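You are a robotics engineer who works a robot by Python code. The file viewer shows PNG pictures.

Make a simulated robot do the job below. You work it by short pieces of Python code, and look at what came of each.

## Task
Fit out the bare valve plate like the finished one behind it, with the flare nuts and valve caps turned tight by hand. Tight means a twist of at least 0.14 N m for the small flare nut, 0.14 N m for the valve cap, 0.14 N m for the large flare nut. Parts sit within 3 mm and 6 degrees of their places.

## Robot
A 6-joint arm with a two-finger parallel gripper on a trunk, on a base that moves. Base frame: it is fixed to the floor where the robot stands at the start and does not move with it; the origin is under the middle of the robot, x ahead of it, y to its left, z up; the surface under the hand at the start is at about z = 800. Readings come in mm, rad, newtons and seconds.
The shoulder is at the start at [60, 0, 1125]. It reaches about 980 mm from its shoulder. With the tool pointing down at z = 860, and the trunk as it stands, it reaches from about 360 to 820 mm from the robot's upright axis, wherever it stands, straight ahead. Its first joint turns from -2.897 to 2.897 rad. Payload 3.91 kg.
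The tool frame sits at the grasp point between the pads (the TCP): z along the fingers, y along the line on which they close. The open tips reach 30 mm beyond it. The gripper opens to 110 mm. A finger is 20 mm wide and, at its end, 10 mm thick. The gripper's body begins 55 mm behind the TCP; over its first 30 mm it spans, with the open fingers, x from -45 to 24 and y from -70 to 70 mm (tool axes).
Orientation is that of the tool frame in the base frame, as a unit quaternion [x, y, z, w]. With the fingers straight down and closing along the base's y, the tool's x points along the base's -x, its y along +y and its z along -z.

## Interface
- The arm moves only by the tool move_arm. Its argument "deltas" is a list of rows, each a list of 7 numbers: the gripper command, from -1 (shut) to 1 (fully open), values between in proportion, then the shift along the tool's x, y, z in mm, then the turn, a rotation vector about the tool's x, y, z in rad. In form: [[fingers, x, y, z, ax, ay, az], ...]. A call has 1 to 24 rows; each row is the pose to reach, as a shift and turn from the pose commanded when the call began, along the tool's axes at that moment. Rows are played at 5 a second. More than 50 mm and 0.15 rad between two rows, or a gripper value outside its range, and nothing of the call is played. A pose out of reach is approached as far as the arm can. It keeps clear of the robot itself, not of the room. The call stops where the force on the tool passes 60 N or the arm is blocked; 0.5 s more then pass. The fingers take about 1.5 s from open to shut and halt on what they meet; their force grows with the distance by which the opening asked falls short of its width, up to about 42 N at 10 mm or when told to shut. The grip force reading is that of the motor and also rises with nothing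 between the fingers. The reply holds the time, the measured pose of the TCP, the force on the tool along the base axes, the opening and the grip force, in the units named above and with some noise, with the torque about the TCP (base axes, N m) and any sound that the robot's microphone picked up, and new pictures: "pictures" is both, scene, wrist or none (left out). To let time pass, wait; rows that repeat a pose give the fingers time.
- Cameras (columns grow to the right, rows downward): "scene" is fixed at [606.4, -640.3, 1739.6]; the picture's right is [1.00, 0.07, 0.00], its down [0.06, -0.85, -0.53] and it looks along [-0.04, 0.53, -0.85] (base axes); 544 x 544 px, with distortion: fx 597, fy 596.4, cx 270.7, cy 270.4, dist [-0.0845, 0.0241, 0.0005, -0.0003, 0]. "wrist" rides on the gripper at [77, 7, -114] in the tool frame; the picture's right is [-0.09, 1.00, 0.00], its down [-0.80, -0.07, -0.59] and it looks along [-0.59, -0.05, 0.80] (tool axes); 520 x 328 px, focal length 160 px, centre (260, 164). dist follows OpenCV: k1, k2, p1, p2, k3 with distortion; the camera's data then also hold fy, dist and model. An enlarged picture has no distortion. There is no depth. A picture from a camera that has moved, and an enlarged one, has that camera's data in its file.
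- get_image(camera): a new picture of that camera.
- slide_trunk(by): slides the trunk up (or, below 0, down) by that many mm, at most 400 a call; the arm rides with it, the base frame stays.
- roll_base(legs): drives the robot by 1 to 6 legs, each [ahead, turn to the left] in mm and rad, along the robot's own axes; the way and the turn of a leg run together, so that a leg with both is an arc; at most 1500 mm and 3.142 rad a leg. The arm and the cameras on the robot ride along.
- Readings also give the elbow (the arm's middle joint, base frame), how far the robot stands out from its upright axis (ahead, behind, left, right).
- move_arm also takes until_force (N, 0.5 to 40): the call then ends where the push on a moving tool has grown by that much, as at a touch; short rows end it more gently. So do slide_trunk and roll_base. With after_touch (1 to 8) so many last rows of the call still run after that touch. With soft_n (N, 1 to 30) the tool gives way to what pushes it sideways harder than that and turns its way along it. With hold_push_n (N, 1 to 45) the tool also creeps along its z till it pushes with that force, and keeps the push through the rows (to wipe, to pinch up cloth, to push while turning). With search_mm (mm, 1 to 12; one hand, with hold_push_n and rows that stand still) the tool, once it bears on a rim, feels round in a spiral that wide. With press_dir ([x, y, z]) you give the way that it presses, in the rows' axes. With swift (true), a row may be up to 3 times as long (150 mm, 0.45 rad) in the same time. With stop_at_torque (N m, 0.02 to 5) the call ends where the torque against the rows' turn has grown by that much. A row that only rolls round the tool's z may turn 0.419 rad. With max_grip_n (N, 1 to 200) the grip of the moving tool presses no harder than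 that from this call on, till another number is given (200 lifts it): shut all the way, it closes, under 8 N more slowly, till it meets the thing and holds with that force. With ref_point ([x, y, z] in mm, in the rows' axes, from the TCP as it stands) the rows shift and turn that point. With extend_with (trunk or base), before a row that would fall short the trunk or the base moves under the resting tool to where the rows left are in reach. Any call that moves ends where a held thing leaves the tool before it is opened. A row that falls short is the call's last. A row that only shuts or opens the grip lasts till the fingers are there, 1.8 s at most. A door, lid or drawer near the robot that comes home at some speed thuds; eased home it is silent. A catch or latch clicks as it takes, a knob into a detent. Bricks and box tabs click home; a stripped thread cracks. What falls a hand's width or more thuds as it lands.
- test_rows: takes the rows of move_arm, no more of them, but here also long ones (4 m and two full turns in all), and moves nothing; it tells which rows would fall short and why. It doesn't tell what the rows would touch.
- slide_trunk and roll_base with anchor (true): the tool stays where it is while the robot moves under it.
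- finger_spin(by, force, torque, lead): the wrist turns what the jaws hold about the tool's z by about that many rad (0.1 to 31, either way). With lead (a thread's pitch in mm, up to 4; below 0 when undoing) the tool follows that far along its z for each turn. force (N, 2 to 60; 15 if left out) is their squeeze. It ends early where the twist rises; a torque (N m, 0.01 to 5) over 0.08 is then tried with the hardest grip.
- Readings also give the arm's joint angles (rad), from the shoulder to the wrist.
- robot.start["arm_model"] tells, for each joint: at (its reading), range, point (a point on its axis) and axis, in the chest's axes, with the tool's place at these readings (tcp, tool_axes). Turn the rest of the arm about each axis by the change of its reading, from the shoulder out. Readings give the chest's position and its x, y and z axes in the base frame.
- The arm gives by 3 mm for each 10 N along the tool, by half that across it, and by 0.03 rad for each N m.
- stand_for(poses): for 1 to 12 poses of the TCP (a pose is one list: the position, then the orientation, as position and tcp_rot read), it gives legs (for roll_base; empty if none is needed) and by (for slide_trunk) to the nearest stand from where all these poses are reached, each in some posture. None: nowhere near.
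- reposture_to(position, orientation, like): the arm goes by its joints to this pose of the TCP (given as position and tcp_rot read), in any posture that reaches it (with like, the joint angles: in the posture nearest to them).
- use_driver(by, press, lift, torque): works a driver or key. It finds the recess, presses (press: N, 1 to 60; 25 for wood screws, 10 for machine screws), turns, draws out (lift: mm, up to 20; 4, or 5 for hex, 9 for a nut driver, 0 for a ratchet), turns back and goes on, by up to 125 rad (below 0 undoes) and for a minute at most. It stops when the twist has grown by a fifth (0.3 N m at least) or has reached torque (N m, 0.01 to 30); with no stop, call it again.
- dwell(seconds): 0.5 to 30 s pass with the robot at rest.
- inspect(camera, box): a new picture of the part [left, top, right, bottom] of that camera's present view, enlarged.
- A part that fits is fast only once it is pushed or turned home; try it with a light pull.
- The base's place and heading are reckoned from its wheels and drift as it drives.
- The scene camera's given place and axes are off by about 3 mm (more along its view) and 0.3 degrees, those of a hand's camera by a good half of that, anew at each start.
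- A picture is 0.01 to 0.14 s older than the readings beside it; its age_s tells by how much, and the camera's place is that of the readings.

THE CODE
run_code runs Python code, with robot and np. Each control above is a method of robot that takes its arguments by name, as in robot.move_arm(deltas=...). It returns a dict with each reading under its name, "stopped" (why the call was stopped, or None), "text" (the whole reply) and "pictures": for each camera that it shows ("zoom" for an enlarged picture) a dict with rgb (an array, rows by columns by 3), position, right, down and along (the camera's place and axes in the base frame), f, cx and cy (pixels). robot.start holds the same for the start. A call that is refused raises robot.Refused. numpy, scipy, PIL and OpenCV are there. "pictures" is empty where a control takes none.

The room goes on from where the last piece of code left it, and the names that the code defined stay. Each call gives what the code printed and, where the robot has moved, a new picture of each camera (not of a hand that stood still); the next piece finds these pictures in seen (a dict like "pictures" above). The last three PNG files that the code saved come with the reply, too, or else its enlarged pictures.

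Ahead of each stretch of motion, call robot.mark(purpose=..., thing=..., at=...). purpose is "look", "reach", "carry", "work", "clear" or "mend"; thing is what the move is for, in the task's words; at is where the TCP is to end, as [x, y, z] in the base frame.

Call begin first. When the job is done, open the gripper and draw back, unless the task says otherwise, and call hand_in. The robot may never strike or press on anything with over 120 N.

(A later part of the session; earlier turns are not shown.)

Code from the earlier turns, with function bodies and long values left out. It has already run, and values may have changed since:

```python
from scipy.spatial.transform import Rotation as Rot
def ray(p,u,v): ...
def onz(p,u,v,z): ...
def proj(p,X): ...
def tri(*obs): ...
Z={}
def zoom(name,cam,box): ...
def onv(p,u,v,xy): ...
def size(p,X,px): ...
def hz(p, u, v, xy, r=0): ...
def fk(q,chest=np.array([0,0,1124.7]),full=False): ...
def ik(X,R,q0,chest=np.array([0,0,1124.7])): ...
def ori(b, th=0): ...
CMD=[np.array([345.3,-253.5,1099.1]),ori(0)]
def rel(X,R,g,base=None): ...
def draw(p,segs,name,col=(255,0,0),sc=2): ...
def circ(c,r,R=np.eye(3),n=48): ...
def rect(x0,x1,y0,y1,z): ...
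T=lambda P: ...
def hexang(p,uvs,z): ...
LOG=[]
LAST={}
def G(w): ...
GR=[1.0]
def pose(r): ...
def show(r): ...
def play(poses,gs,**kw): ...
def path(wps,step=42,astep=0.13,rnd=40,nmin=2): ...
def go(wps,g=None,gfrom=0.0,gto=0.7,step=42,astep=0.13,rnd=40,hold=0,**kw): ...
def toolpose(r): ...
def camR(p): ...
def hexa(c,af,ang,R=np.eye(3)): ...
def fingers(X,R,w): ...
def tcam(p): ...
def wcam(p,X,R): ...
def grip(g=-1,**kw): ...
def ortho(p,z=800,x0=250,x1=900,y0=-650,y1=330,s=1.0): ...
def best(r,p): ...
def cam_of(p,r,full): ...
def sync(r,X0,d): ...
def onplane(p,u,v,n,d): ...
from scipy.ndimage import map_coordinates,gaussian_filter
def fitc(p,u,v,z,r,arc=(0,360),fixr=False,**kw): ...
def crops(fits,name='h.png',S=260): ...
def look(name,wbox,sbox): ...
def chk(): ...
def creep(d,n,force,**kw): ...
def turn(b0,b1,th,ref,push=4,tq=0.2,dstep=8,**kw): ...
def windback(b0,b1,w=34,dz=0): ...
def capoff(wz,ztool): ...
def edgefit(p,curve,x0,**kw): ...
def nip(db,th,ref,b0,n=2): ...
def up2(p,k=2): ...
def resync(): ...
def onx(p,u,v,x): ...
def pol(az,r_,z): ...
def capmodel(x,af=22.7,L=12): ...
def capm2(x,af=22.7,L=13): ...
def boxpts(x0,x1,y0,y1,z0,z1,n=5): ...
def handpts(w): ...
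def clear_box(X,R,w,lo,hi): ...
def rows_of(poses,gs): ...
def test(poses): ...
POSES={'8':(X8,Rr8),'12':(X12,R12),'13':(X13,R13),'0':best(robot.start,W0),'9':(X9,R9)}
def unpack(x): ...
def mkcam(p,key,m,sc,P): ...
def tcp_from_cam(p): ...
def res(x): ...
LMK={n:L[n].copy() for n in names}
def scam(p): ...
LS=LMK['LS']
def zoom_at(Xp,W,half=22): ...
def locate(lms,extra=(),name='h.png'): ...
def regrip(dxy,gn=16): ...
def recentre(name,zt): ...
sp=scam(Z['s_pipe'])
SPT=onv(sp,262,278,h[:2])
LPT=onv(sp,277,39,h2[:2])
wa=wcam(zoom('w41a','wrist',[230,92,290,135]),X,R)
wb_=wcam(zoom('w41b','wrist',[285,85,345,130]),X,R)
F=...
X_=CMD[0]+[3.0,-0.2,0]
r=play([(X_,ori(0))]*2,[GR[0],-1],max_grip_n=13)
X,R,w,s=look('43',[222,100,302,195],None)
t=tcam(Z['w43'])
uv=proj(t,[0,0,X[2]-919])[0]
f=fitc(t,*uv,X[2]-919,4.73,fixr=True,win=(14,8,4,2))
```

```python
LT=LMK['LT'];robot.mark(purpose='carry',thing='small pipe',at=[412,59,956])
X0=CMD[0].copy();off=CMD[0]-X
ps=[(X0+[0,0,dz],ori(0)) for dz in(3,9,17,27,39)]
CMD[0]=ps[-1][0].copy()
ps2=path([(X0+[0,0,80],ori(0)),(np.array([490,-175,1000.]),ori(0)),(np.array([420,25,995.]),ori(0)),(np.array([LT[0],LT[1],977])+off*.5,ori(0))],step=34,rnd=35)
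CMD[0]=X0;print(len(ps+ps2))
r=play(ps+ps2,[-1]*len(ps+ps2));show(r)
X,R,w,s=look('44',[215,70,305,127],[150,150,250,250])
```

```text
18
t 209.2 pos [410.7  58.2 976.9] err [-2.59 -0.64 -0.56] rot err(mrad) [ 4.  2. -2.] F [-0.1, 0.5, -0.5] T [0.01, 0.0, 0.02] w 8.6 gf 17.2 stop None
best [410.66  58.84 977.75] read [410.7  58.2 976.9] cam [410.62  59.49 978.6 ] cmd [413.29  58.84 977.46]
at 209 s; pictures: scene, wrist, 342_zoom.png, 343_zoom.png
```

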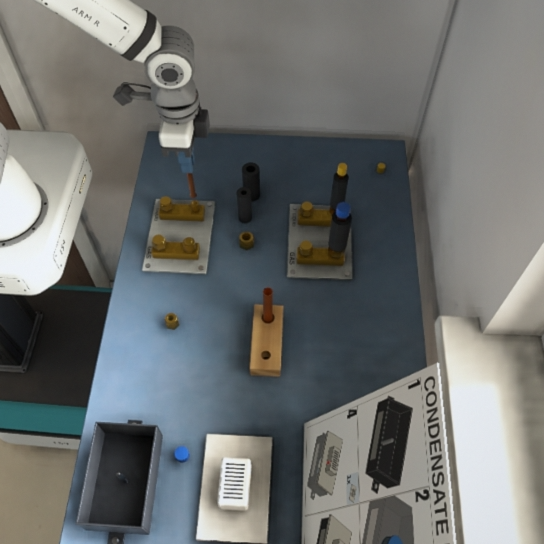

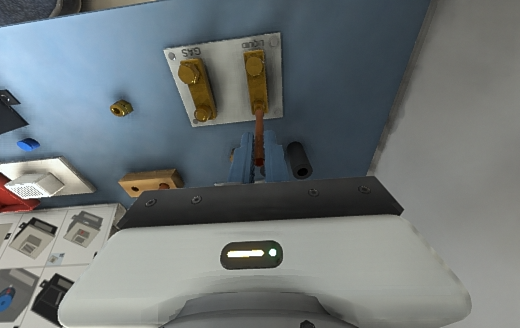

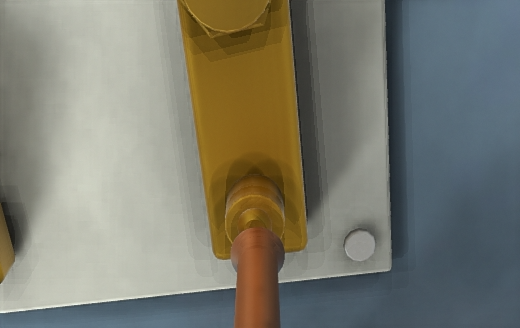

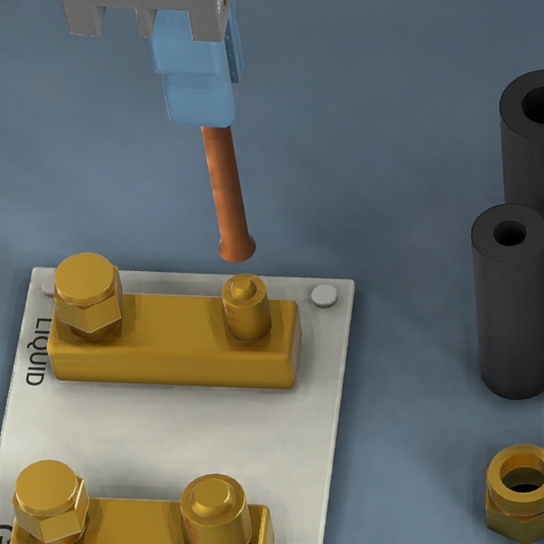

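```python
def azim(p,c): return np.degrees(np.arctan2(*(p['position']-c)[[1,0]]))
def flare(tag,T,rf,rt,zlen,X,R,sbox):
    wz=wcam(zoom('wf'+tag,'wrist',[232,92,288,127]),X,R);sz=scam(zoom('sf'+tag,'scene',sbox))
    c=X+R@[0,0,zlen];fs=[];ob=[]
    for p in(wz,sz):
        a=azim(p,c);f=fitc(p,*proj(p,c)[0],c[2],rf,arc=(a-115,a+115),fixr=True,win=(14,8,4,2));fs.append(f);ob.append((p,*f['uv']))
    cf,e=tri(*ob);ob=[]
    for p,arc in((wz,80),(sz,100)):
        a=azim(p,T);f=fitc(p,*proj(p,T)[0],T[2],rt,arc=(a-arc,a+arc) if p is wz else (0,360),fixr=True,win=(8,4,2));fs.append(f);ob.append((p,*f['uv']))
    ct,e2=tri(*ob);print('flare',cf,e,'in tool',R.T@(cf-X),'thread top',ct,e2,'offset',cf-ct);crops(fs);return cf,ct
cf,ct=flare('44',LT,6.4,7.7,112,X,R,[175,182,215,222])
```

```text
flare [411.21  60.18 866.06] [0.93, 0.93] in tool [ -0.53   1.1  111.69] thread top [412.15  58.94 844.66] [0.16, 0.16] offset [-0.94  1.24 21.4 ]
at 209 s; pictures: h.png
```

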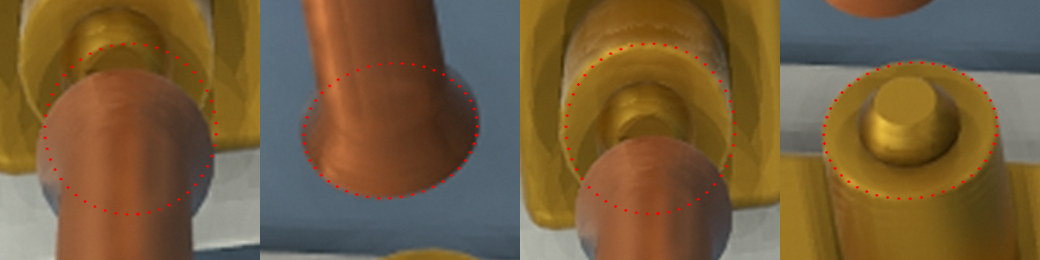

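```python
def flare(tag,T,rf,rt,ctool,X,R,sbox,dz_scene=0):
    wz=wcam(zoom('wf'+tag,'wrist',[232,92,288,127]),X,R);sz=scam(zoom('sf'+tag,'scene',sbox))
    c=X+R@np.array(ctool,float);fs=[];ob=[]
    for p in(wz,sz):
        c_=c+([0,0,dz_scene] if p is sz else 0)
        a=azim(p,c);f=fitc(p,*proj(p,c_)[0],c[2],rf,arc=(a-115,a+115),fixr=True,win=(9,5,3,2));fs.append(f);ob.append((p,*f['uv']))
    cf,e=tri(*ob);ob=[]
    for p,arc in((wz,80),(sz,100)):
        a=azim(p,T);f=fitc(p,*proj(p,T)[0],T[2],rt,arc=(a-arc,a+arc),fixr=True,win=(8,4,2));fs.append(f);ob.append((p,*f['uv']))
    ct,e2=tri(*ob);print('flare',cf,e,'in tool',R.T@(cf-X),'thread top',ct,e2,'offset',cf-ct);crops(fs);return cf,ct
cf,ct=flare('44',LT,6.4,7.7,[-1.5,0.8,113],X,R,[175,182,215,222])
```

```text
flare [411.91  59.41 867.48] [0.42, 0.42] in tool [ -1.23   0.34 110.27] thread top [412.15  58.9  844.46] [0.08, 0.08] offset [-0.24  0.51 23.02]
at 209 s; pictures: h.png
```

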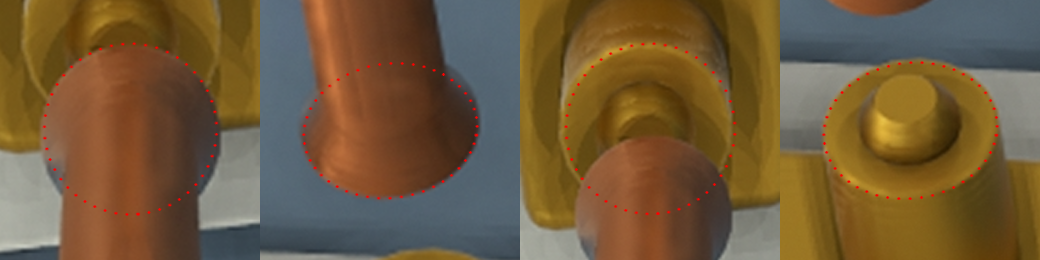

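```python
def move_about(ref,d,rv=(0,0,0),step=16):
    A=CMD[0]+CMD[1]@np.array(ref,float)+np.array(d,float);Rn=Rot.from_rotvec(rv).as_matrix()@CMD[1]
    return go([(A-Rn@np.array(ref,float),Rn)],step=step)
FT=np.array([-1.23,0.34,110.3])
r=move_about(FT,[0.25,-0.5,-15],(-0.003,0.008,0),step=10)
W=robot.get_image(camera='wrist')['pictures']['wrist'];X,R=best(r,W)
cf,ct=flare('45',LT,6.4,7.7,FT+[0,0,0.5],X,R,[175,182,215,222]);print('top',X+R@[-0.09,0.13,-5.9])
```

```text
t 210.2 pos [413.1  59.  963.3] err [-1.32  0.32  0.84] rot err(mrad) [ 6.99  2.   -2.03] F [0.8, -0.8, -0.8] T [0.01, -0.02, -0.03] w 8.6 gf 17.0 stop None
flare [412.77  60.14 852.87] [0.18, 0.18] in tool [ -0.95   0.04 110.65] thread top [412.34  58.99 845.46] [0.02, 0.02] offset [0.43 1.14 7.41]
top [413.15  59.7  969.43]
at 210 s; pictures: scene, wrist, h.png
```

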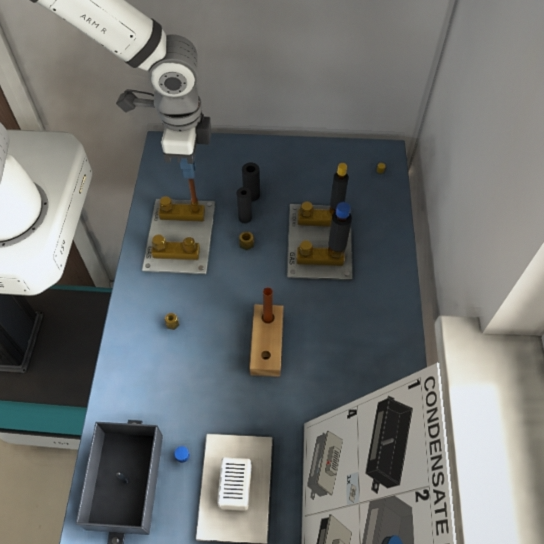

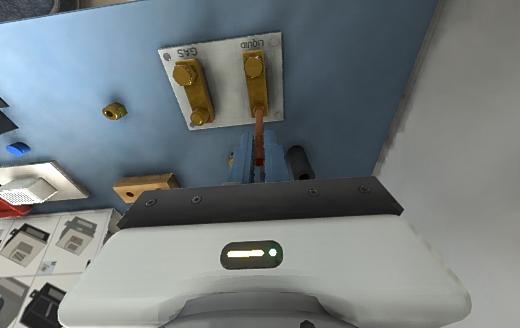

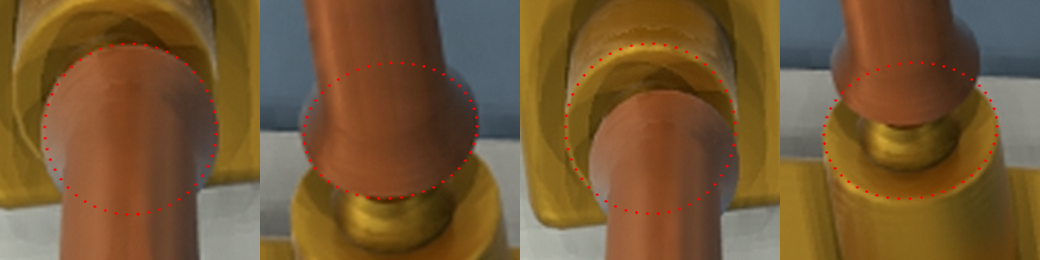

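```python
r=play([(CMD[0]+[-0.4,-1.0,-0.5],CMD[1])],[-1])
r=creep([0,0,-0.8],13,3.0);print(r['text'])
W=robot.get_image(camera='wrist')['pictures']['wrist'];X,R=best(r,W)
cf,ct=flare('46',LT,6.4,7.7,FT+[0,0,0.5],X,R,[175,182,215,222]);print('top',X+R@[-0.09,0.13,-5.9])
```

```text
t 213.5 pos [410.8  58.8 955. ] err [-3.22  1.12  0.  ] rot err(mrad) [ 6.99 -0.   -2.03] F [1.1, -0.5, 0.7] T [-0.04, -0.06, 0.01] w 8.6 gf 17.2 stop stopped in row 12: the force on the tool changed by as much as was asked; the commanded pose now lies on the row's line, as far along as the tool got
went [ 0.    0.   -6.96]
time_s: 213.5
position: [410.8, 58.8, 955.0]
tcp_rot: [0.001, 1.0, 0.002, -0.004]
wrist_force: [1.1, -0.5, 0.7]
ft_torque: [-0.04, -0.06, 0.01]
grip_width: 8.6
grip_force: 17.2
joint angles: [-0.162, 0.127, 0.0, 2.306, 0.007, 0.717, 0.157]
elbow: [149.9, 14.4, 1415.3]
joints allow a turn about the tool's z of: [2.793, -3.142]
trunk travel left (down, up): [-450.0, 160.0]
robot x, y, heading: [0.0, 1.5, 0.002]
stands out: [466.0, 260.0, 263.0, 263.0]
chest position: [0.1, -0.6, 1024.6]
chest axes: [[1.0, 0.0001, 0.0], [-0.0001, 1.0, 0.0], [0.0, 0.0, 1.0]]
stopped in row 12: the force on the tool changed by as much as was asked; the commanded pose now lies on the row's line, as far along as the tool got
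flare [411.36  59.3  842.98] [0.3, 0.3] in tool [ -1.28   0.35 112.08] thread top [411.98  58.76 845.33] [0.48, 0.48] offset [-0.62  0.54 -2.34]
top [411.3   58.53 960.97]
at 213 s; pictures: scene, wrist, h.png
```

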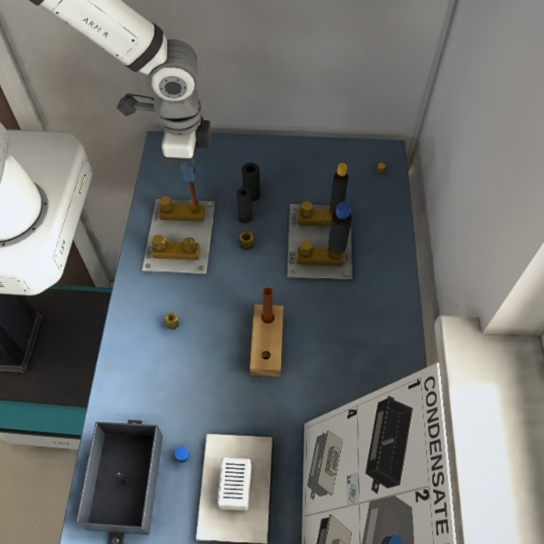

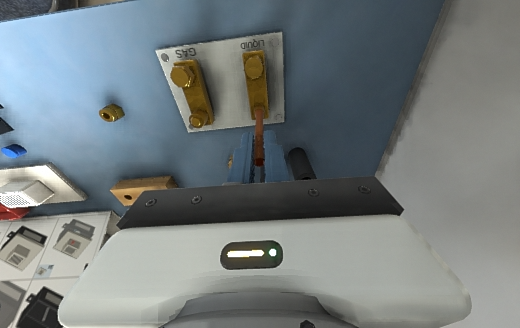

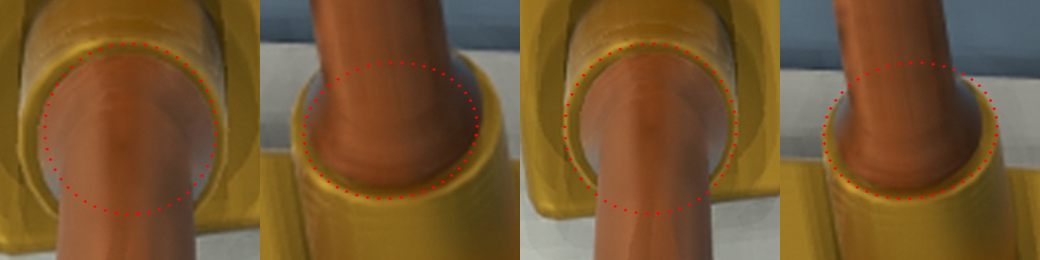

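```python
robot.mark(purpose='clear',thing='small pipe',at=[412,59,1010])
r=play([(CMD[0]+[0.5,0,0],CMD[1])]*2,[G(12),G(28)]);show(r)
X,R,w,s=look('47',[222,85,302,185],[160,150,235,225])
```

```text
t 214.2 pos [410.9  58.8 954.8] err [-3.62  1.12 -0.2 ] rot err(mrad) [ 6.99 -0.   -2.03] F [0.7, -0.5, -0.3] T [0.0, 0.01, -0.04] w 27.9 gf 0.0 stop None
best [411.24  58.42 954.86] read [410.9  58.8 954.8] cam [411.59  58.03 954.92] cmd [414.52  57.68 955.  ]
at 214 s; pictures: scene, wrist, 362_zoom.png, 363_zoom.png
```

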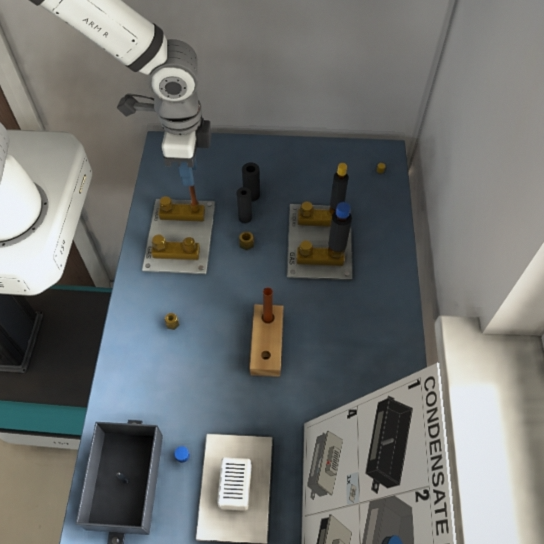

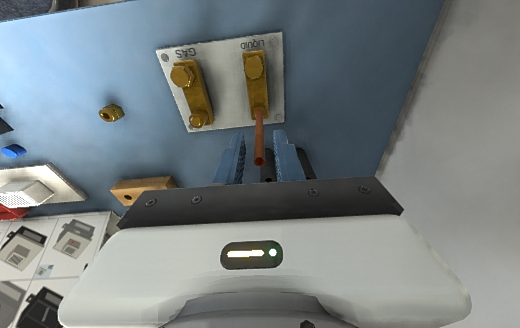

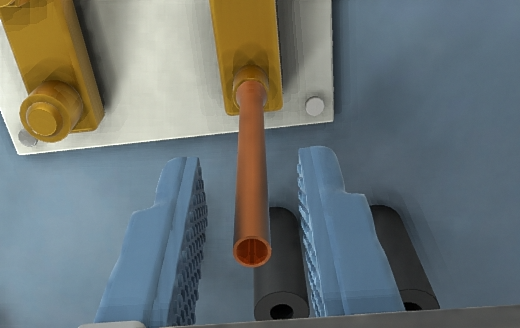

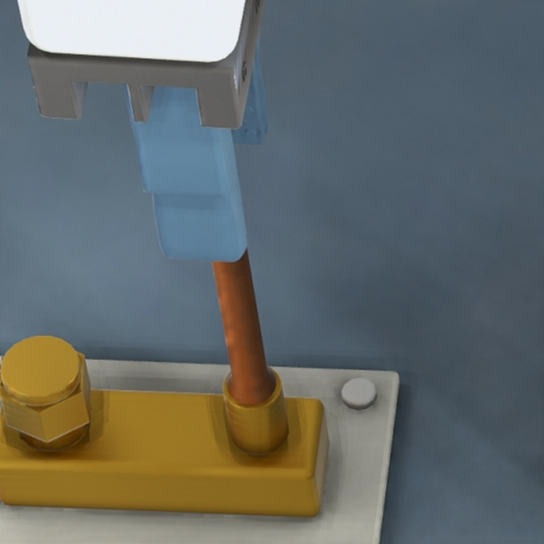

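```python
CMD[0]=(X+CMD[0]-[2.4,-.5,0])/2
TH=30;GP=np.array([0,0,24.]);SN=LMK['SN']
Rn=ori(53.5,TH);Pn=np.array([SN[0],SN[1],812.0]);Xn=Pn-Rn@GP
wps=[(CMD[0]+[0,0,62],CMD[1]),((415,-70,1005),ori(25,15)),(Xn+[0,10,95],Rn),(Xn+[0,0,42],Rn)]
print(test(wps+[(Xn,Rn)]))
robot.mark(purpose='reach',thing='small flare nut',at=[float(v) for v in Xn])
r=go(wps,g=G(38),gfrom=.2,step=38,rnd=30)
X,R,w,s=look('48',[225,112,295,156],[160,135,235,225])
```

```text
every row is in reach
t 217.3 pos [ 407.9 -168.   871.5] err [ 0.64 -0.66 -3.28] rot err(mrad) [ 5.25  4.87 -0.93] F [-0.2, 0.1, -0.3] T [-0.02, 0.01, 0.02] w 37.5 gf 0.0 stop None
best [ 408.12 -167.71  872.62] read [ 407.9 -168.   871.5] cam [ 408.34 -167.43  873.73] cmd [ 407.26 -167.34  874.78]
at 217 s; pictures: scene, wrist, 368_zoom.png, 369_zoom.png
```

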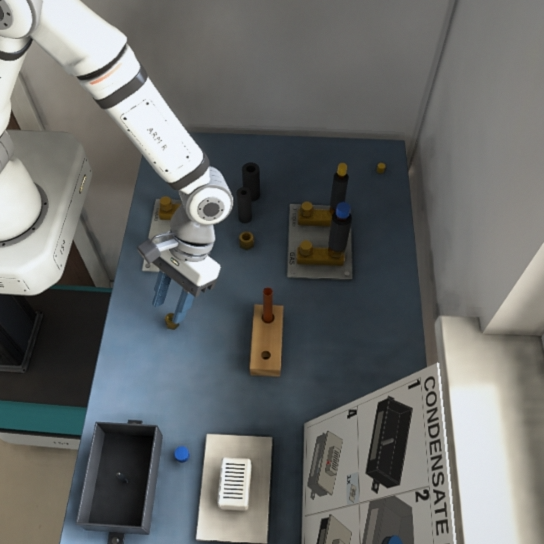

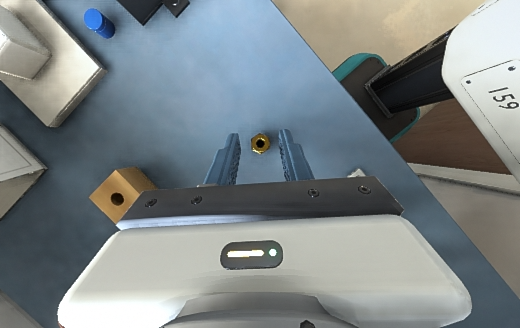

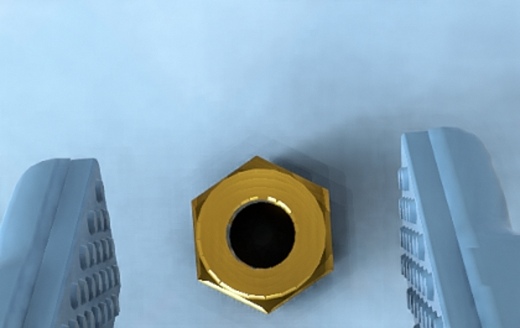

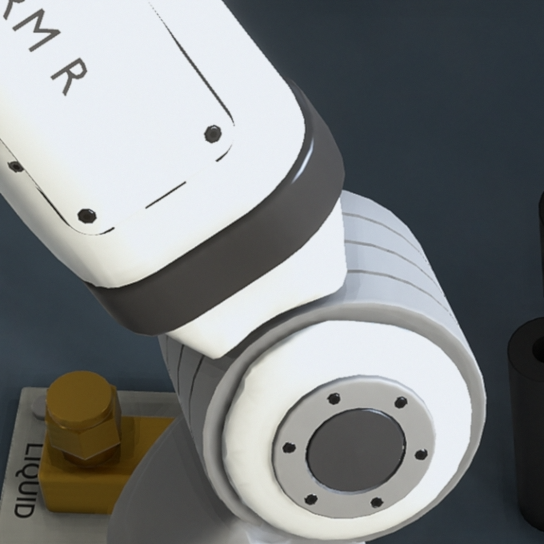

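```python
fa=fitc(w,262,234,822.5,5.5,win=(4,2,1.5));fb=fitc(w,262,234,822.5,10.2,win=(4,2,1.5));print(fa['c'],fa['r'],fb['c'],fb['r'])
hexang(w,[(192,201),(256,156),(328,189),(334,269),(268,314),(197,279)],816.5)
crops([fa,fb])
d=fa['c'][:2]-(X+R@GP)[:2];print('shift',d)
dz=812.2-(X+R@GP)[2]
r=go([(CMD[0]+[d[0],d[1],dz+12],Rn),(CMD[0]+[d[0],d[1],dz+0.8],Rn)],g=G(32),step=18,rnd=5)
X,R,w,s=look('49',[225,122,295,166],None);print('grip point',X+R@GP)
fa=fitc(w,*proj(w,fa['c'])[0],822.5,5.5,win=(9,4,2,1.5));print(fa['c'],fa['r'])
```

```text
[ 400.42 -177.64  822.5 ] 5.0582024307007725 [ 400.56 -177.89  822.5 ] 9.945312284893866
[[405.4522461514415, -189.10247486746485], [393.21149495411635, -187.75965913885784], [387.9916017990932, -176.44723286206624], [395.406602225558, -166.28461359863127], [408.006835423872, -167.71380837960544], [412.9479587416569, -179.325070292262]] [12.31 12.46 12.58 12.68 12.62] [53.74 54.77 53.88 53.53 53.05]
shift [-0.45 -0.39]
t 218.3 pos [ 407.8 -164.5  834.9] err [ 0.99  3.23 -1.07] rot err(mrad) [ 6.1   7.46 -1.63] F [-0.9, 0.8, 0.3] T [0.01, -0.01, -0.03] w 31.7 gf 0.0 stop None
best [ 407.2  -164.81  835.26] read [ 407.8 -164.5  834.9] cam [ 406.61 -165.13  835.63] cmd [ 406.81 -167.73  835.97]
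grip point [ 399.95 -174.34  814.47]
[ 400.16 -176.56  822.5 ] 5.259140256308603
at 218 s; pictures: scene, wrist, h.png
```

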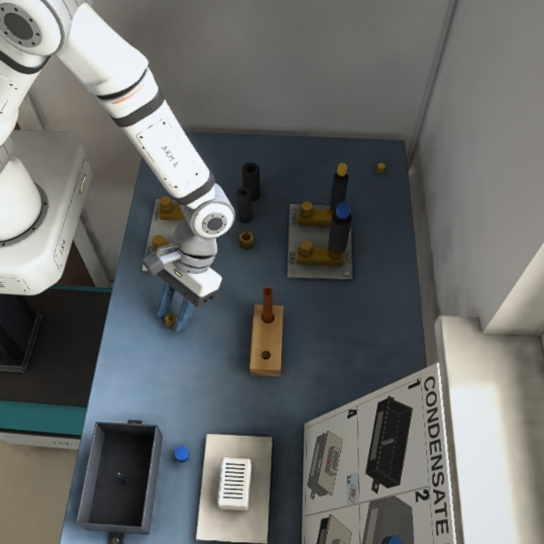

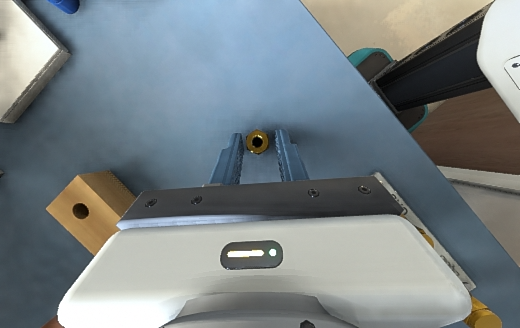

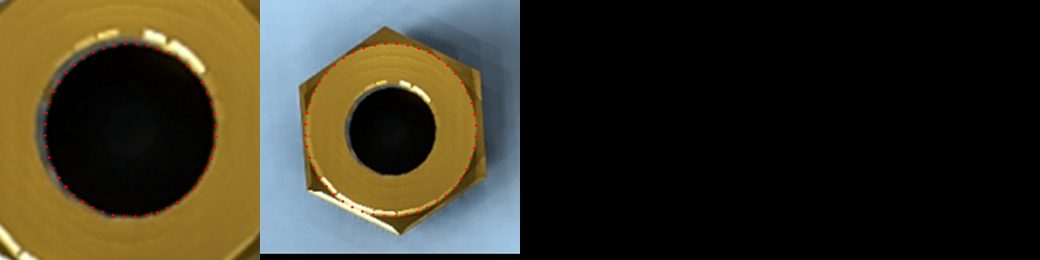

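```python
X_=CMD[0]+[0.2,-2.1,-2.2]
r=play([(X_,Rn)]*3,[GR[0],-1,-1],max_grip_n=15);show(r)
X,R,w,s=look('50',[225,122,295,166],None);print('grip point',X+R@GP)
fa=fitc(w,*proj(w,fa['c'])[0],822.5,5.3,win=(9,4,2,1.5));fb=fitc(w,*fa['uv'],822.5,10,win=(4,2,1.5));print(fa['c'],fa['r'],fb['c'],fb['r'])
UP=R.T@np.array([0,0,1.]);NT=R.T@(fb['c']-X);NB=NT-22*UP;print(UP,NT,NB);crops([fa,fb]);zoom('w50','wrist',[225,122,295,166]);
```

```text
t 220.2 pos [ 409.3 -169.4  833.6] err [ 2.29  0.43 -0.17] rot err(mrad) [ 6.59 -2.1  -1.51] F [0.6, 0.2, -0.6] T [-0.02, -0.02, 0.01] w 21.5 gf 12.3 stop None
best [ 409.93 -168.54  833.71] read [ 409.3 -169.4  833.6] cam [ 410.56 -167.68  833.82] cmd [ 407.01 -169.83  833.77]
grip point [ 402.84 -178.04  812.84]
[ 399.91 -176.02  822.5 ] 5.3784015001880086 [ 400.11 -176.18  822.5 ] 9.987475848585365
[ 0.49  0.   -0.87] [ 4.87  3.33 15.67] [-5.99  3.26 34.8 ]
at 220 s; pictures: scene, wrist, h.png
```

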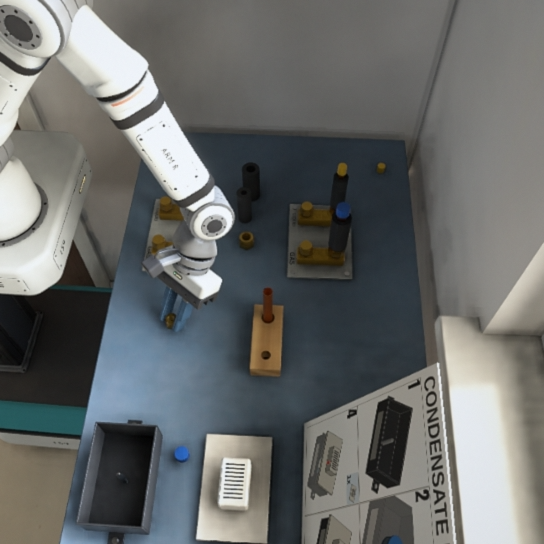

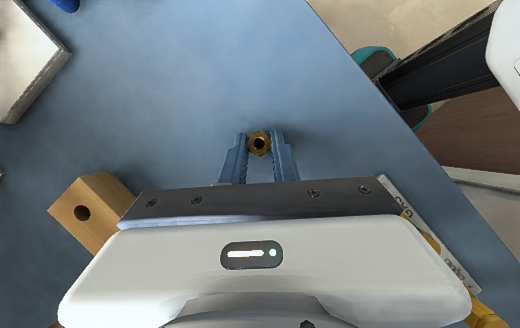

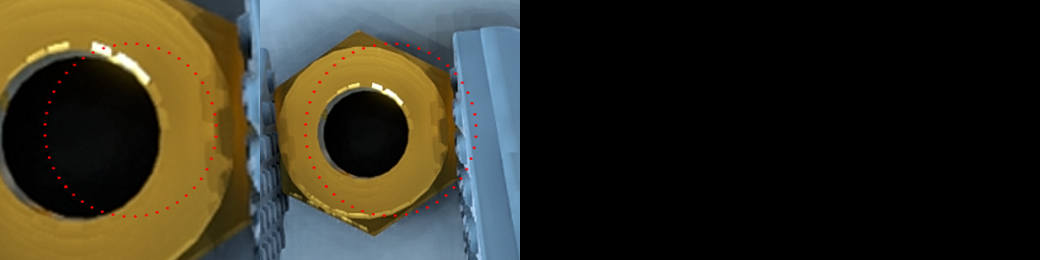

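```python
c0=X+R@(GP+UP*9.7)
fb=fitc(w,*proj(w,c0)[0],822.5,10,win=(7,4,2,1.5));fa=fitc(w,*fb['uv'],822.5,5.2,win=(4,2,1.5));print(fa['c'],fa['r'],fb['c'],fb['r'])
NT=R.T@(fb['c']-X);NB=NT-22*UP;print(UP.round(4).tolist(),NT,NB);crops([fa,fb])
ch=np.array([0,0,1024.6])
for i in range(len(LOG)-8,len(LOG)):
    r=LOG[i];Xf,Rf_=fk(r['joint angles'],np.array(r['chest position']));Xr,Rr=pose(r);print(r['joint angles'],Xr-Xf,Rot.from_matrix(Rr@Rf_.T).as_rotvec()*1000)
```

```text
[ 402.76 -178.05  822.5 ] 5.323378681869585 [ 402.76 -178.01  822.5 ] 9.998985470020855
[0.4938, 0.003, -0.8696] [ 4.79  0.1  15.62] [-6.07  0.04 34.75]
[-0.164, 0.079, 0.0, 2.286, 0.003, 0.777, 0.162] [ 0.08  0.39 -1.15] [ 1.87  1.24 -1.74]
[-0.162, 0.113, 0.0, 2.293, 0.009, 0.742, 0.157] [ 0.21  0.73 -0.64] [-1.08  2.69 -0.21]
[-0.162, 0.113, 0.0, 2.293, 0.009, 0.742, 0.157] [ 0.21  0.73 -0.44] [-1.09  0.69 -0.21]
[-0.162, 0.127, 0.0, 2.306, 0.007, 0.717, 0.157] [-0.32  1.11 -0.38] [ 0.69 -1.05 -1.58]
[-0.162, 0.129, 0.0, 2.306, 0.007, 0.716, 0.157] [-0.29  1.1   0.14] [ 0.86 -2.03 -1.58]
[0.208, 0.476, 0.0, 2.194, -0.658, 0.829, -0.606] [ 0.07  0.45 -1.24] [-0.67  0.01 -1.88]
[0.204, 0.562, 0.0, 2.197, -0.71, 0.763, -0.524] [ 0.15  2.26 -1.41] [ 1.16  1.53 -0.09]
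[0.211, 0.565, 0.0, 2.196, -0.717, 0.75, -0.522] [ 0.19 -0.18 -0.8 ] [-1.32  1.5  -0.93]
at 220 s; pictures: h.png
```

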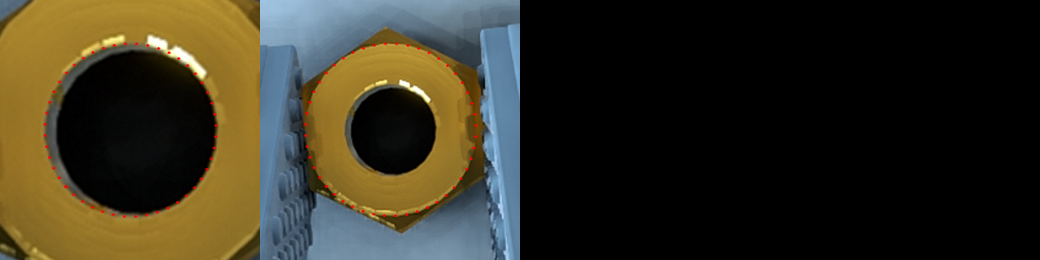

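```python
def tilt_fix(UP):
    # tool rotation that makes the held nut's axis vertical, for nominal ori(b,TH)
    u0=ori(0,TH).T@np.array([0,0,1.]);ax=np.cross(UP,u0);return Rot.from_rotvec(ax).as_matrix()
FIX=tilt_fix(UP)
def orn(b): return ori(b,TH)@FIX
print(orn(50)@UP)
def clear_cyl(X,R,w,xy,r,ztop):
    P=handpts(w)@R.T+X;d=np.maximum(np.linalg.norm(P[:,:2]-xy,axis=1)-r,0);return np.hypot(d,np.maximum(P[:,2]-ztop,0)).min()
ss=scam(Z['s_slv']);wsl=wcam(Z['w_slv'],*POSES['0'])
SS,_=tri((ss,235,197),(wsl,304,200));SL,_=tri((ss,276,54),(wsl,433,204));print(SS,SL)
q=np.array(LAST['r']['joint angles'])
for b in(125,113,90,60,30,0,-30,-60,-90,-115,-127):
    R_=orn(b);X_=np.array([LT[0],LT[1],834])-R_@NB;q,e=ik(X_,R_,q,ch)
    print(b,q,round(e,1),'sleeves',round(clear_cyl(X_,R_,36,SS[:2],14,SS[2]),1),round(clear_cyl(X_,R_,36,SL[:2],17.5,SL[2]),1),'cap',round(clear_cyl(X_,R_,36,LS[:2],13,850),1),'block',round(clear_box(X_,R_,36,[340,46,800],[428,72,825.5]),1))
R_=orn(113.5);print(test([(np.array([405,-120,1000])-R_@NB,R_),(np.array([LT[0],LT[1],975])-R_@NB,R_),(np.array([LT[0],LT[1],900])-R_@NB,R_),(np.array([LT[0],LT[1],836])-R_@NB,R_)]+[(np.array([LT[0],LT[1],836])-orn(b)@NB,orn(b)) for b in(90,60,30,0,-30,-60,-90,-110,-127)]))
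```

```text
[0. 0. 1.]
[507.22  66.23 876.02] [514.87 125.61 875.58]
125 [-0.49  0.36  0.    2.47 -1.16  0.56 -0.61] 0.0 sleeves 51.4 69.9 cap 11.5 block 10.7
113 [-0.49  0.39  0.    2.4  -0.97  0.64 -0.61] 0.0 sleeves 49.8 61.7 cap 12.2 block 10.6
90 [-0.45  0.45  0.    2.27 -0.68  0.79 -0.54] 0.0 sleeves 46.0 39.6 cap 15.2 block 10.7
60 [-0.37  0.52  0.    2.13 -0.39  0.95 -0.38] 0.0 sleeves 28.3 36.7 cap 13.6 block 10.8
30 [-0.25  0.56  0.    2.05 -0.15  1.04 -0.16] 0.0 sleeves 22.2 31.0 cap 24.6 block 10.6
0 [-0.13  0.56  0.    2.04  0.07  1.06  0.07] 0.0 sleeves 18.9 38.4 cap 34.5 block 11.7
-30 [-0.    0.53  0.    2.1   0.31  0.99  0.3 ] 0.0 sleeves 27.8 44.6 cap 23.3 block 10.7
-60 [0.1  0.48 0.   2.22 0.57 0.85 0.48] 0.0 sleeves 34.2 70.2 cap 13.1 block 10.7
-90 [0.15 0.4  0.   2.38 0.92 0.66 0.59] 0.0 sleeves 46.9 75.3 cap 15.0 block 10.6
-115 [0.14 0.33 0.   2.52 1.36 0.5  0.58] 0.0 sleeves 51.4 81.8 cap 11.4 block 10.6
-127 [0.11 0.31 0.   2.57 1.58 0.44 0.58] 4.6 sleeves 53.4 86.8 cap 11.4 block 10.6
would fall short: row 13 (row 13: joint 3 at its end (1 is at the shoulder); short by 2.0 mm and 0.052 rad; the last pose is in reach with the trunk moved by -50.0 mm; with extend_with the robot looks for a place from which the rows are in reach)
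at 220 s; pictures: scene, wrist
```

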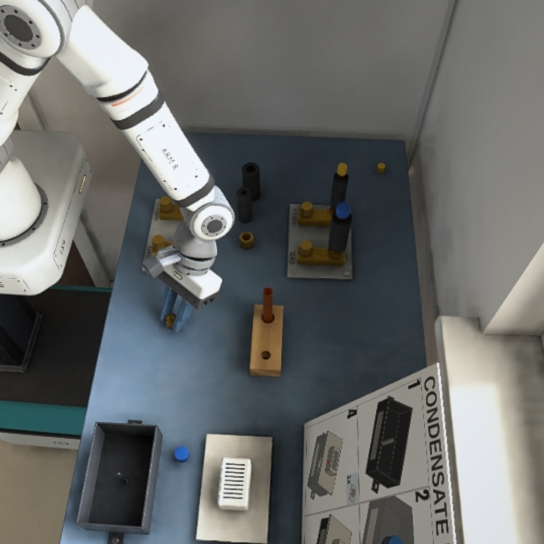

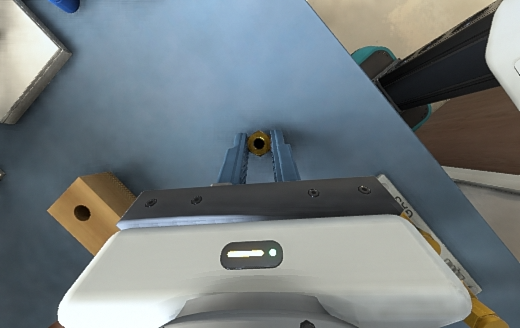

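```python
def at(P,b): return (np.array(P,float)-orn(b)@NB,orn(b))
CMD[0]=(X+CMD[0]+[0.5,0.8,-0.8])/2
B0=126
robot.mark(purpose='carry',thing='small flare nut',at=[float(v) for v in at([LT[0],LT[1],840],B0)[0]])
wps=[at([403,-178,850],58),at([412,-135,985],88),at([412,20,1002],120),at([LT[0],LT[1],995],B0),at([LT[0],LT[1],975],B0)]
ps=path(wps,30,0.13,35);ps=ps[:-1]+[at([LT[0],LT[1],977],B0),ps[-1]]
print(len(ps),min(clear_cyl(a,b,22,LT[:2],5,961) for a,b in ps),test(ps))
r=play(ps,[-1]*len(ps));show(r)
X,R,w,s=look('51',[232,126,288,161],[155,130,235,225]);print('nut bottom',X+R@NB,'axis',R@UP)
```

```text
16 17.79309557450936 every row is in reach
t 223.7 pos [ 404.    67.2 1007.9] err [-1.23 -1.59 -0.31] rot err(mrad) [-2.29 -1.59 -1.35] F [-0.6, 0.4, -0.2] T [-0.02, 0.01, 0.02] w 21.5 gf 11.9 stop None
best [ 404.18   67.82 1008.91] read [ 404.    67.2 1007.9] cam [ 404.36   68.43 1009.92] cmd [ 405.23   68.79 1008.21]
nut bottom [411.01  58.13 975.69] axis [0. 0. 1.]
at 224 s; pictures: scene, wrist, 385_zoom.png, 386_zoom.png
```

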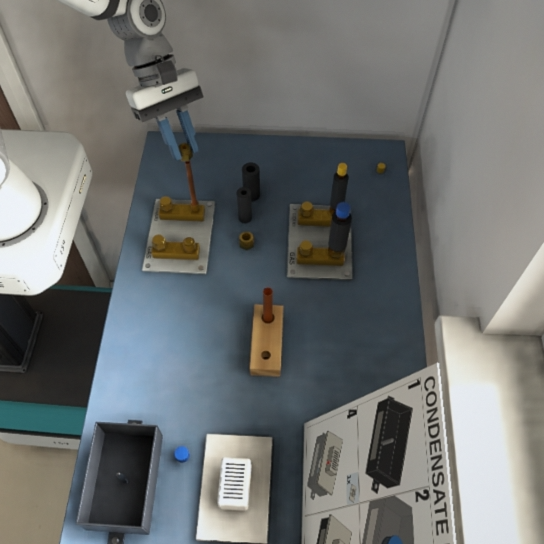

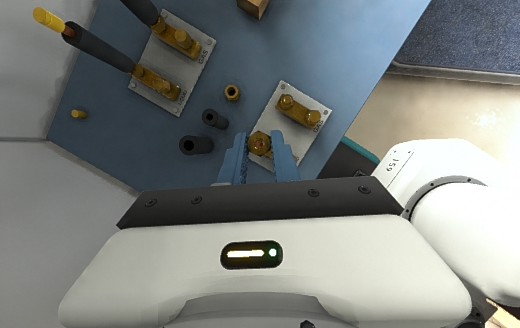

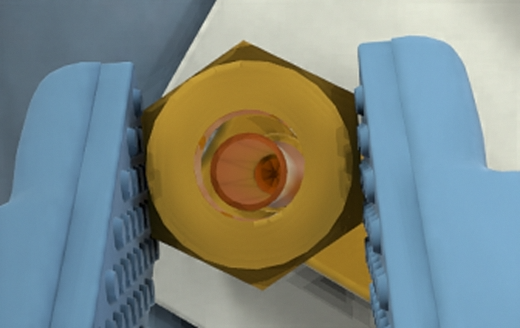

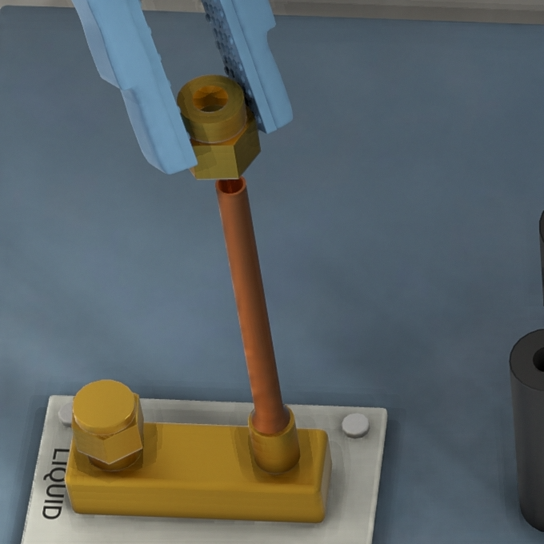

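```python
def nutpipe(w,X,R,ztop,rp,rc,hn=22,guess=None):
    nt=X+R@NT
    fb=fitc(w,*proj(w,nt)[0],nt[2],rc,fixr=True,win=(5,3,2))
    g=proj(w,[nt[0],nt[1],ztop])[0] if guess is None else guess
    fp=fitc(w,*g,ztop,rp,fixr=True,win=(7,4,2));crops([fb,fp])
    ax=R@UP;c=fb['c']+ax*(ztop-nt[2])/ax[2]
    print('nut top in tool',R.T@(fb['c']-X),'pipe top',fp['c'],'pipe - nut axis',fp['c']-c);return fp['c']-c
d=nutpipe(w,X,R,961,4.74,10,guess=(248,172))
```

```text
nut top in tool [ 4.8   0.11 15.62] pipe top [412.23  59.5  961.  ] pipe - nut axis [1.25 1.38 0.  ]
at 224 s; pictures: h.png
```

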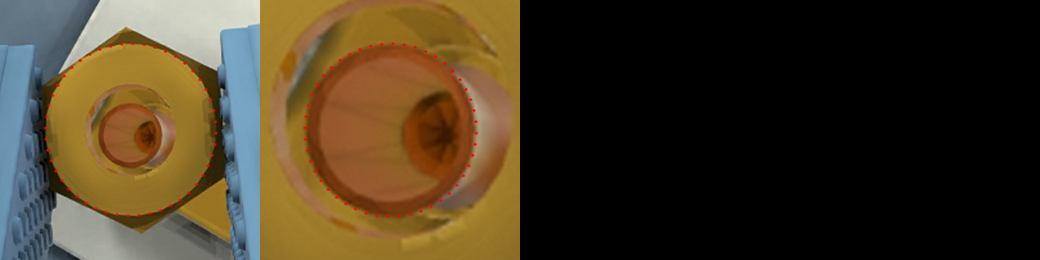

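```python
X0=CMD[0].copy();R0=CMD[1]
ps=[(X0+d*f+[0,0,-dz],R0) for f,dz in((.6,4),(1,9),(1,14),(1,18),(1,21))]
r=play(ps,[-1]*len(ps));show(r)
X,R,w,s=look('52',[232,126,288,161],None);print('nut bottom',X+R@NB,'axis',R@UP)
d=nutpipe(w,X,R,961,4.74,10)
```

```text
t 225.0 pos [403.7  67.2 988.9] err [-2.78 -2.97  1.69] rot err(mrad) [-2.29 -1.59 -1.35] F [0.2, -0.3, 0.5] T [0.0, -0.01, 0.01] w 21.5 gf 12.3 stop None
best [404.43  68.39 988.9 ] read [403.7  67.2 988.9] cam [405.16  69.59 988.89] cmd [406.48  70.17 987.21]
nut bottom [411.33  58.61 955.72] axis [-0.  0.  1.]
nut top in tool [ 4.8   0.11 15.62] pipe top [411.7   58.89 961.  ] pipe - nut axis [0.37 0.28 0.  ]
at 225 s; pictures: scene, wrist, h.png
```

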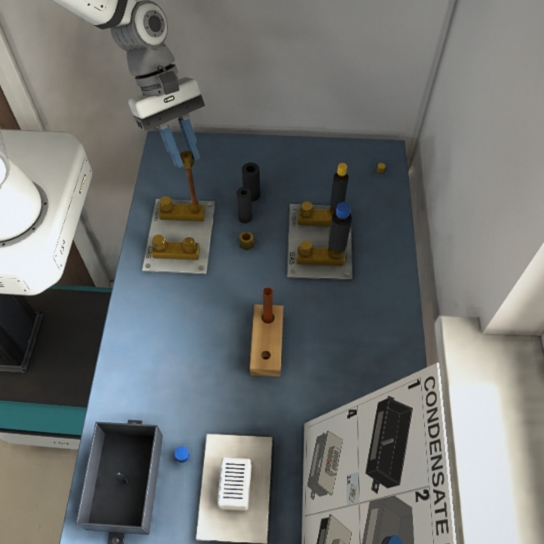

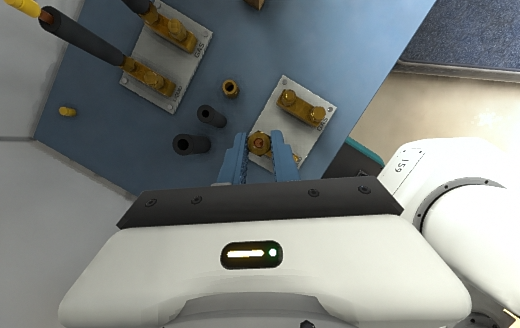

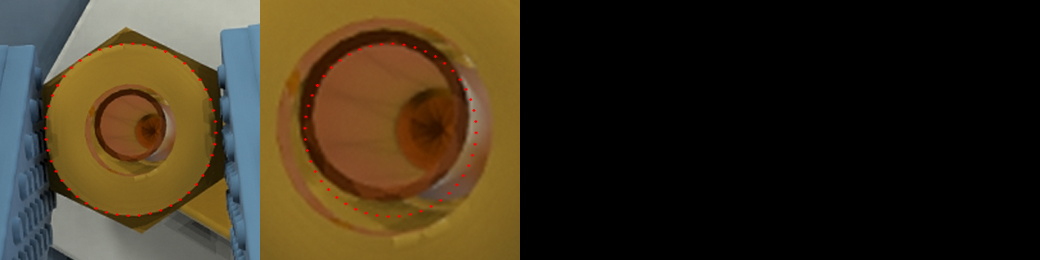

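```python
def coarse(p,u,v,z,r,arc=(0,360),rng=18):
    c=onz(p,u,v,z);a=np.radians(np.linspace(*arc,72));P=np.stack([c[0]+r*np.cos(a),c[1]+r*np.sin(a),0*a+z],1)
    uv=proj(p,P);t=np.gradient(uv,axis=0);t/=np.linalg.norm(t,axis=1)[:,None];n=np.stack([t[:,1],-t[:,0]],1)
    im=gaussian_filter(p['rgb'].astype(float),(1.2,1.2,0));gy,gx=np.gradient(im,axis=(0,1));H,W_=im.shape[:2];bst=(-1,0,0)
    for du in range(-rng,rng+1):
        for dv in range(-rng,rng+1):
            x=np.clip(np.round(uv[:,0]+du).astype(int),0,W_-1);y=np.clip(np.round(uv[:,1]+dv).astype(int),0,H-1)
            g=np.linalg.norm(gx[y,x]*n[:,:1]+gy[y,x]*n[:,1:],axis=1);sc_=np.sqrt(np.minimum(g,12)).mean()
            if sc_>bst[0]: bst=(sc_,du,dv)
    return u+bst[1],v+bst[2]
def fitr(p,u,v,z,r,arc=(0,360),rng=18,fixr=True):
    return fitc(p,*coarse(p,u,v,z,r,arc,rng),z,r,arc=arc,fixr=fixr,win=(2.5,1.5))
def nutpipe(w,X,R,ztop,rp,rc):
    nt=X+R@NT;fb=fitr(w,*proj(w,nt)[0],nt[2],rc,rng=8)
    fp=fitr(w,*proj(w,[nt[0],nt[1],ztop])[0],ztop,rp,rng=24);crops([fb,fp])
    ax=R@UP;c=fb['c']+ax*(ztop-nt[2])/ax[2]
    print('nut top in tool',R.T@(fb['c']-X),'pipe top',fp['c'],'pipe - nut axis',fp['c']-c);return fp['c']-c
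d=nutpipe(w,X,R,961,4.74,10)
```

```text
nut top in tool [ 4.81  0.11 15.62] pipe top [412.45  58.4  961.  ] pipe - nut axis [ 1.12 -0.21  0.  ]
at 225 s; pictures: h.png
```

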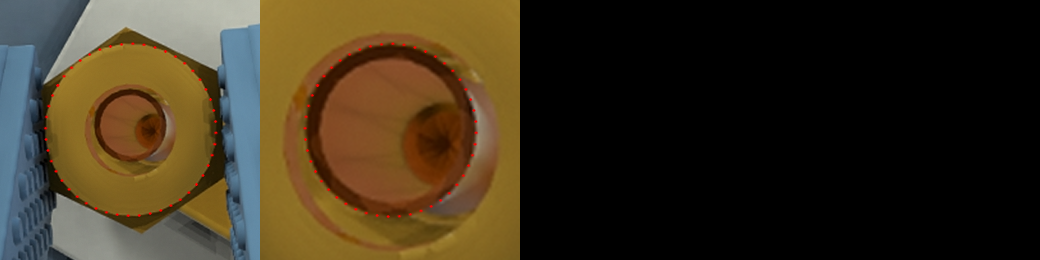

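```python
X0=CMD[0].copy()
ps=[(X0+d*f+[0,0,-dz],R0) for f,dz in((.6,2),(1,4),(1,6))]
r=play(ps,[-1]*len(ps));show(r)
X,R,w,s=look('53',[232,126,288,161],None);print('nut bottom',X+R@NB,'axis',R@UP)
d=nutpipe(w,X,R,961,4.74,10)
```

```text
t 226.0 pos [405.4  69.6 982.3] err [-2.19 -0.36  1.09] rot err(mrad) [-2.29 -1.59 -1.35] F [0.5, -0.2, -0.6] T [0.0, 0.02, 0.0] w 21.5 gf 12.4 stop None
best [405.52  70.17 982.25] read [405.4  69.6 982.3] cam [405.65  70.73 982.2 ] cmd [407.59  69.96 981.21]
nut bottom [412.45  60.4  949.07] axis [-0.  0.  1.]
nut top in tool [ 4.81  0.11 15.63] pipe top [412.69  59.65 961.  ] pipe - nut axis [ 0.25 -0.76  0.  ]
at 226 s; pictures: scene, wrist, h.png
```

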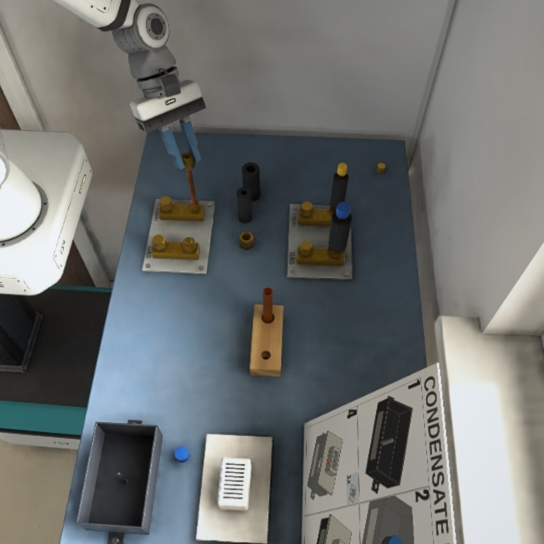

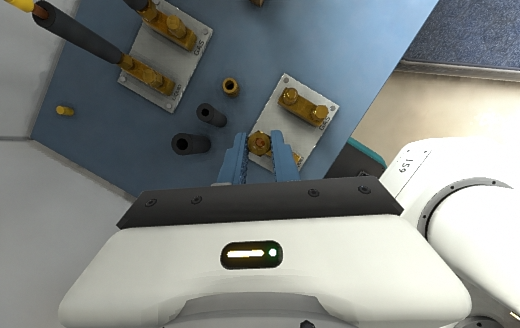

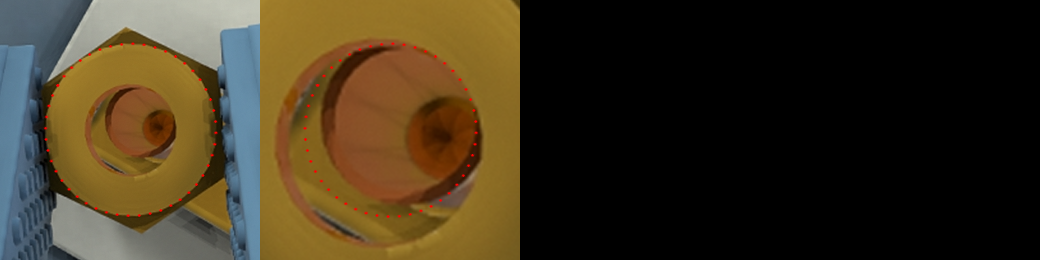

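```python
cm=[(np.array([405.23,68.79,1008.21]),R0),(np.array([406.48,70.17,987.21]),R0),(np.array([407.59,69.96,981.21]),R0)]
for r,(Xc,Rc) in zip(LOG[-3:],cm):
    q=np.array(r['joint angles']);qc,e=ik(Xc,Rc,q,np.array(r['chest position']));print('q',q.tolist(),'\n  qc',qc.round(4).tolist(),'err mrad',((q-qc)*1000).round(1),r['chest position'],r['chest axes'],'fk',fk(q,np.array(r['chest position']))[0]-Xc)
```

```text
q [-0.483, -0.007, 0.0, 2.372, -0.719, 0.84, -1.208] 
  qc [-0.4871, 0.0004, 0.0, 2.3672, -0.7184, 0.8384, -1.2041] err mrad [ 4.1 -7.4  0.   4.8 -0.6  1.6 -3.9] [0.2, -0.5, 1024.6] [[1.0, 0.0001, -0.0002], [-0.0001, 1.0, -0.0002], [0.0002, 0.0002, 1.0]] fk [-1.49 -2.57  1.17]
q [-0.487, 0.037, 0.0, 2.396, -0.761, 0.791, -1.141] 
  qc [-0.4891, 0.0472, 0.0, 2.3882, -0.761, 0.7893, -1.1399] err mrad [  2.1 -10.2   0.    7.8  -0.    1.7  -1.1] [0.1, -0.6, 1024.6] [[1.0, 0.0001, -0.0001], [-0.0001, 1.0, -0.0001], [0.0001, 0.0001, 1.0]] fk [-2.71 -2.45  1.31]
q [-0.489, 0.054, 0.0, 2.398, -0.773, 0.778, -1.122] 
  qc [-0.487, 0.062, 0.0, 2.3926, -0.7751, 0.7745, -1.1223] err mrad [-2.  -8.   0.   5.4  2.1  3.5  0.3] [0.1, -0.6, 1024.6] [[1.0, 0.0001, -0.0001], [-0.0001, 1.0, -0.0001], [0.0001, 0.0001, 1.0]] fk [-2.54 -0.74  1.24]
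at 226 s; pictures: none, as the robot has not moved
```

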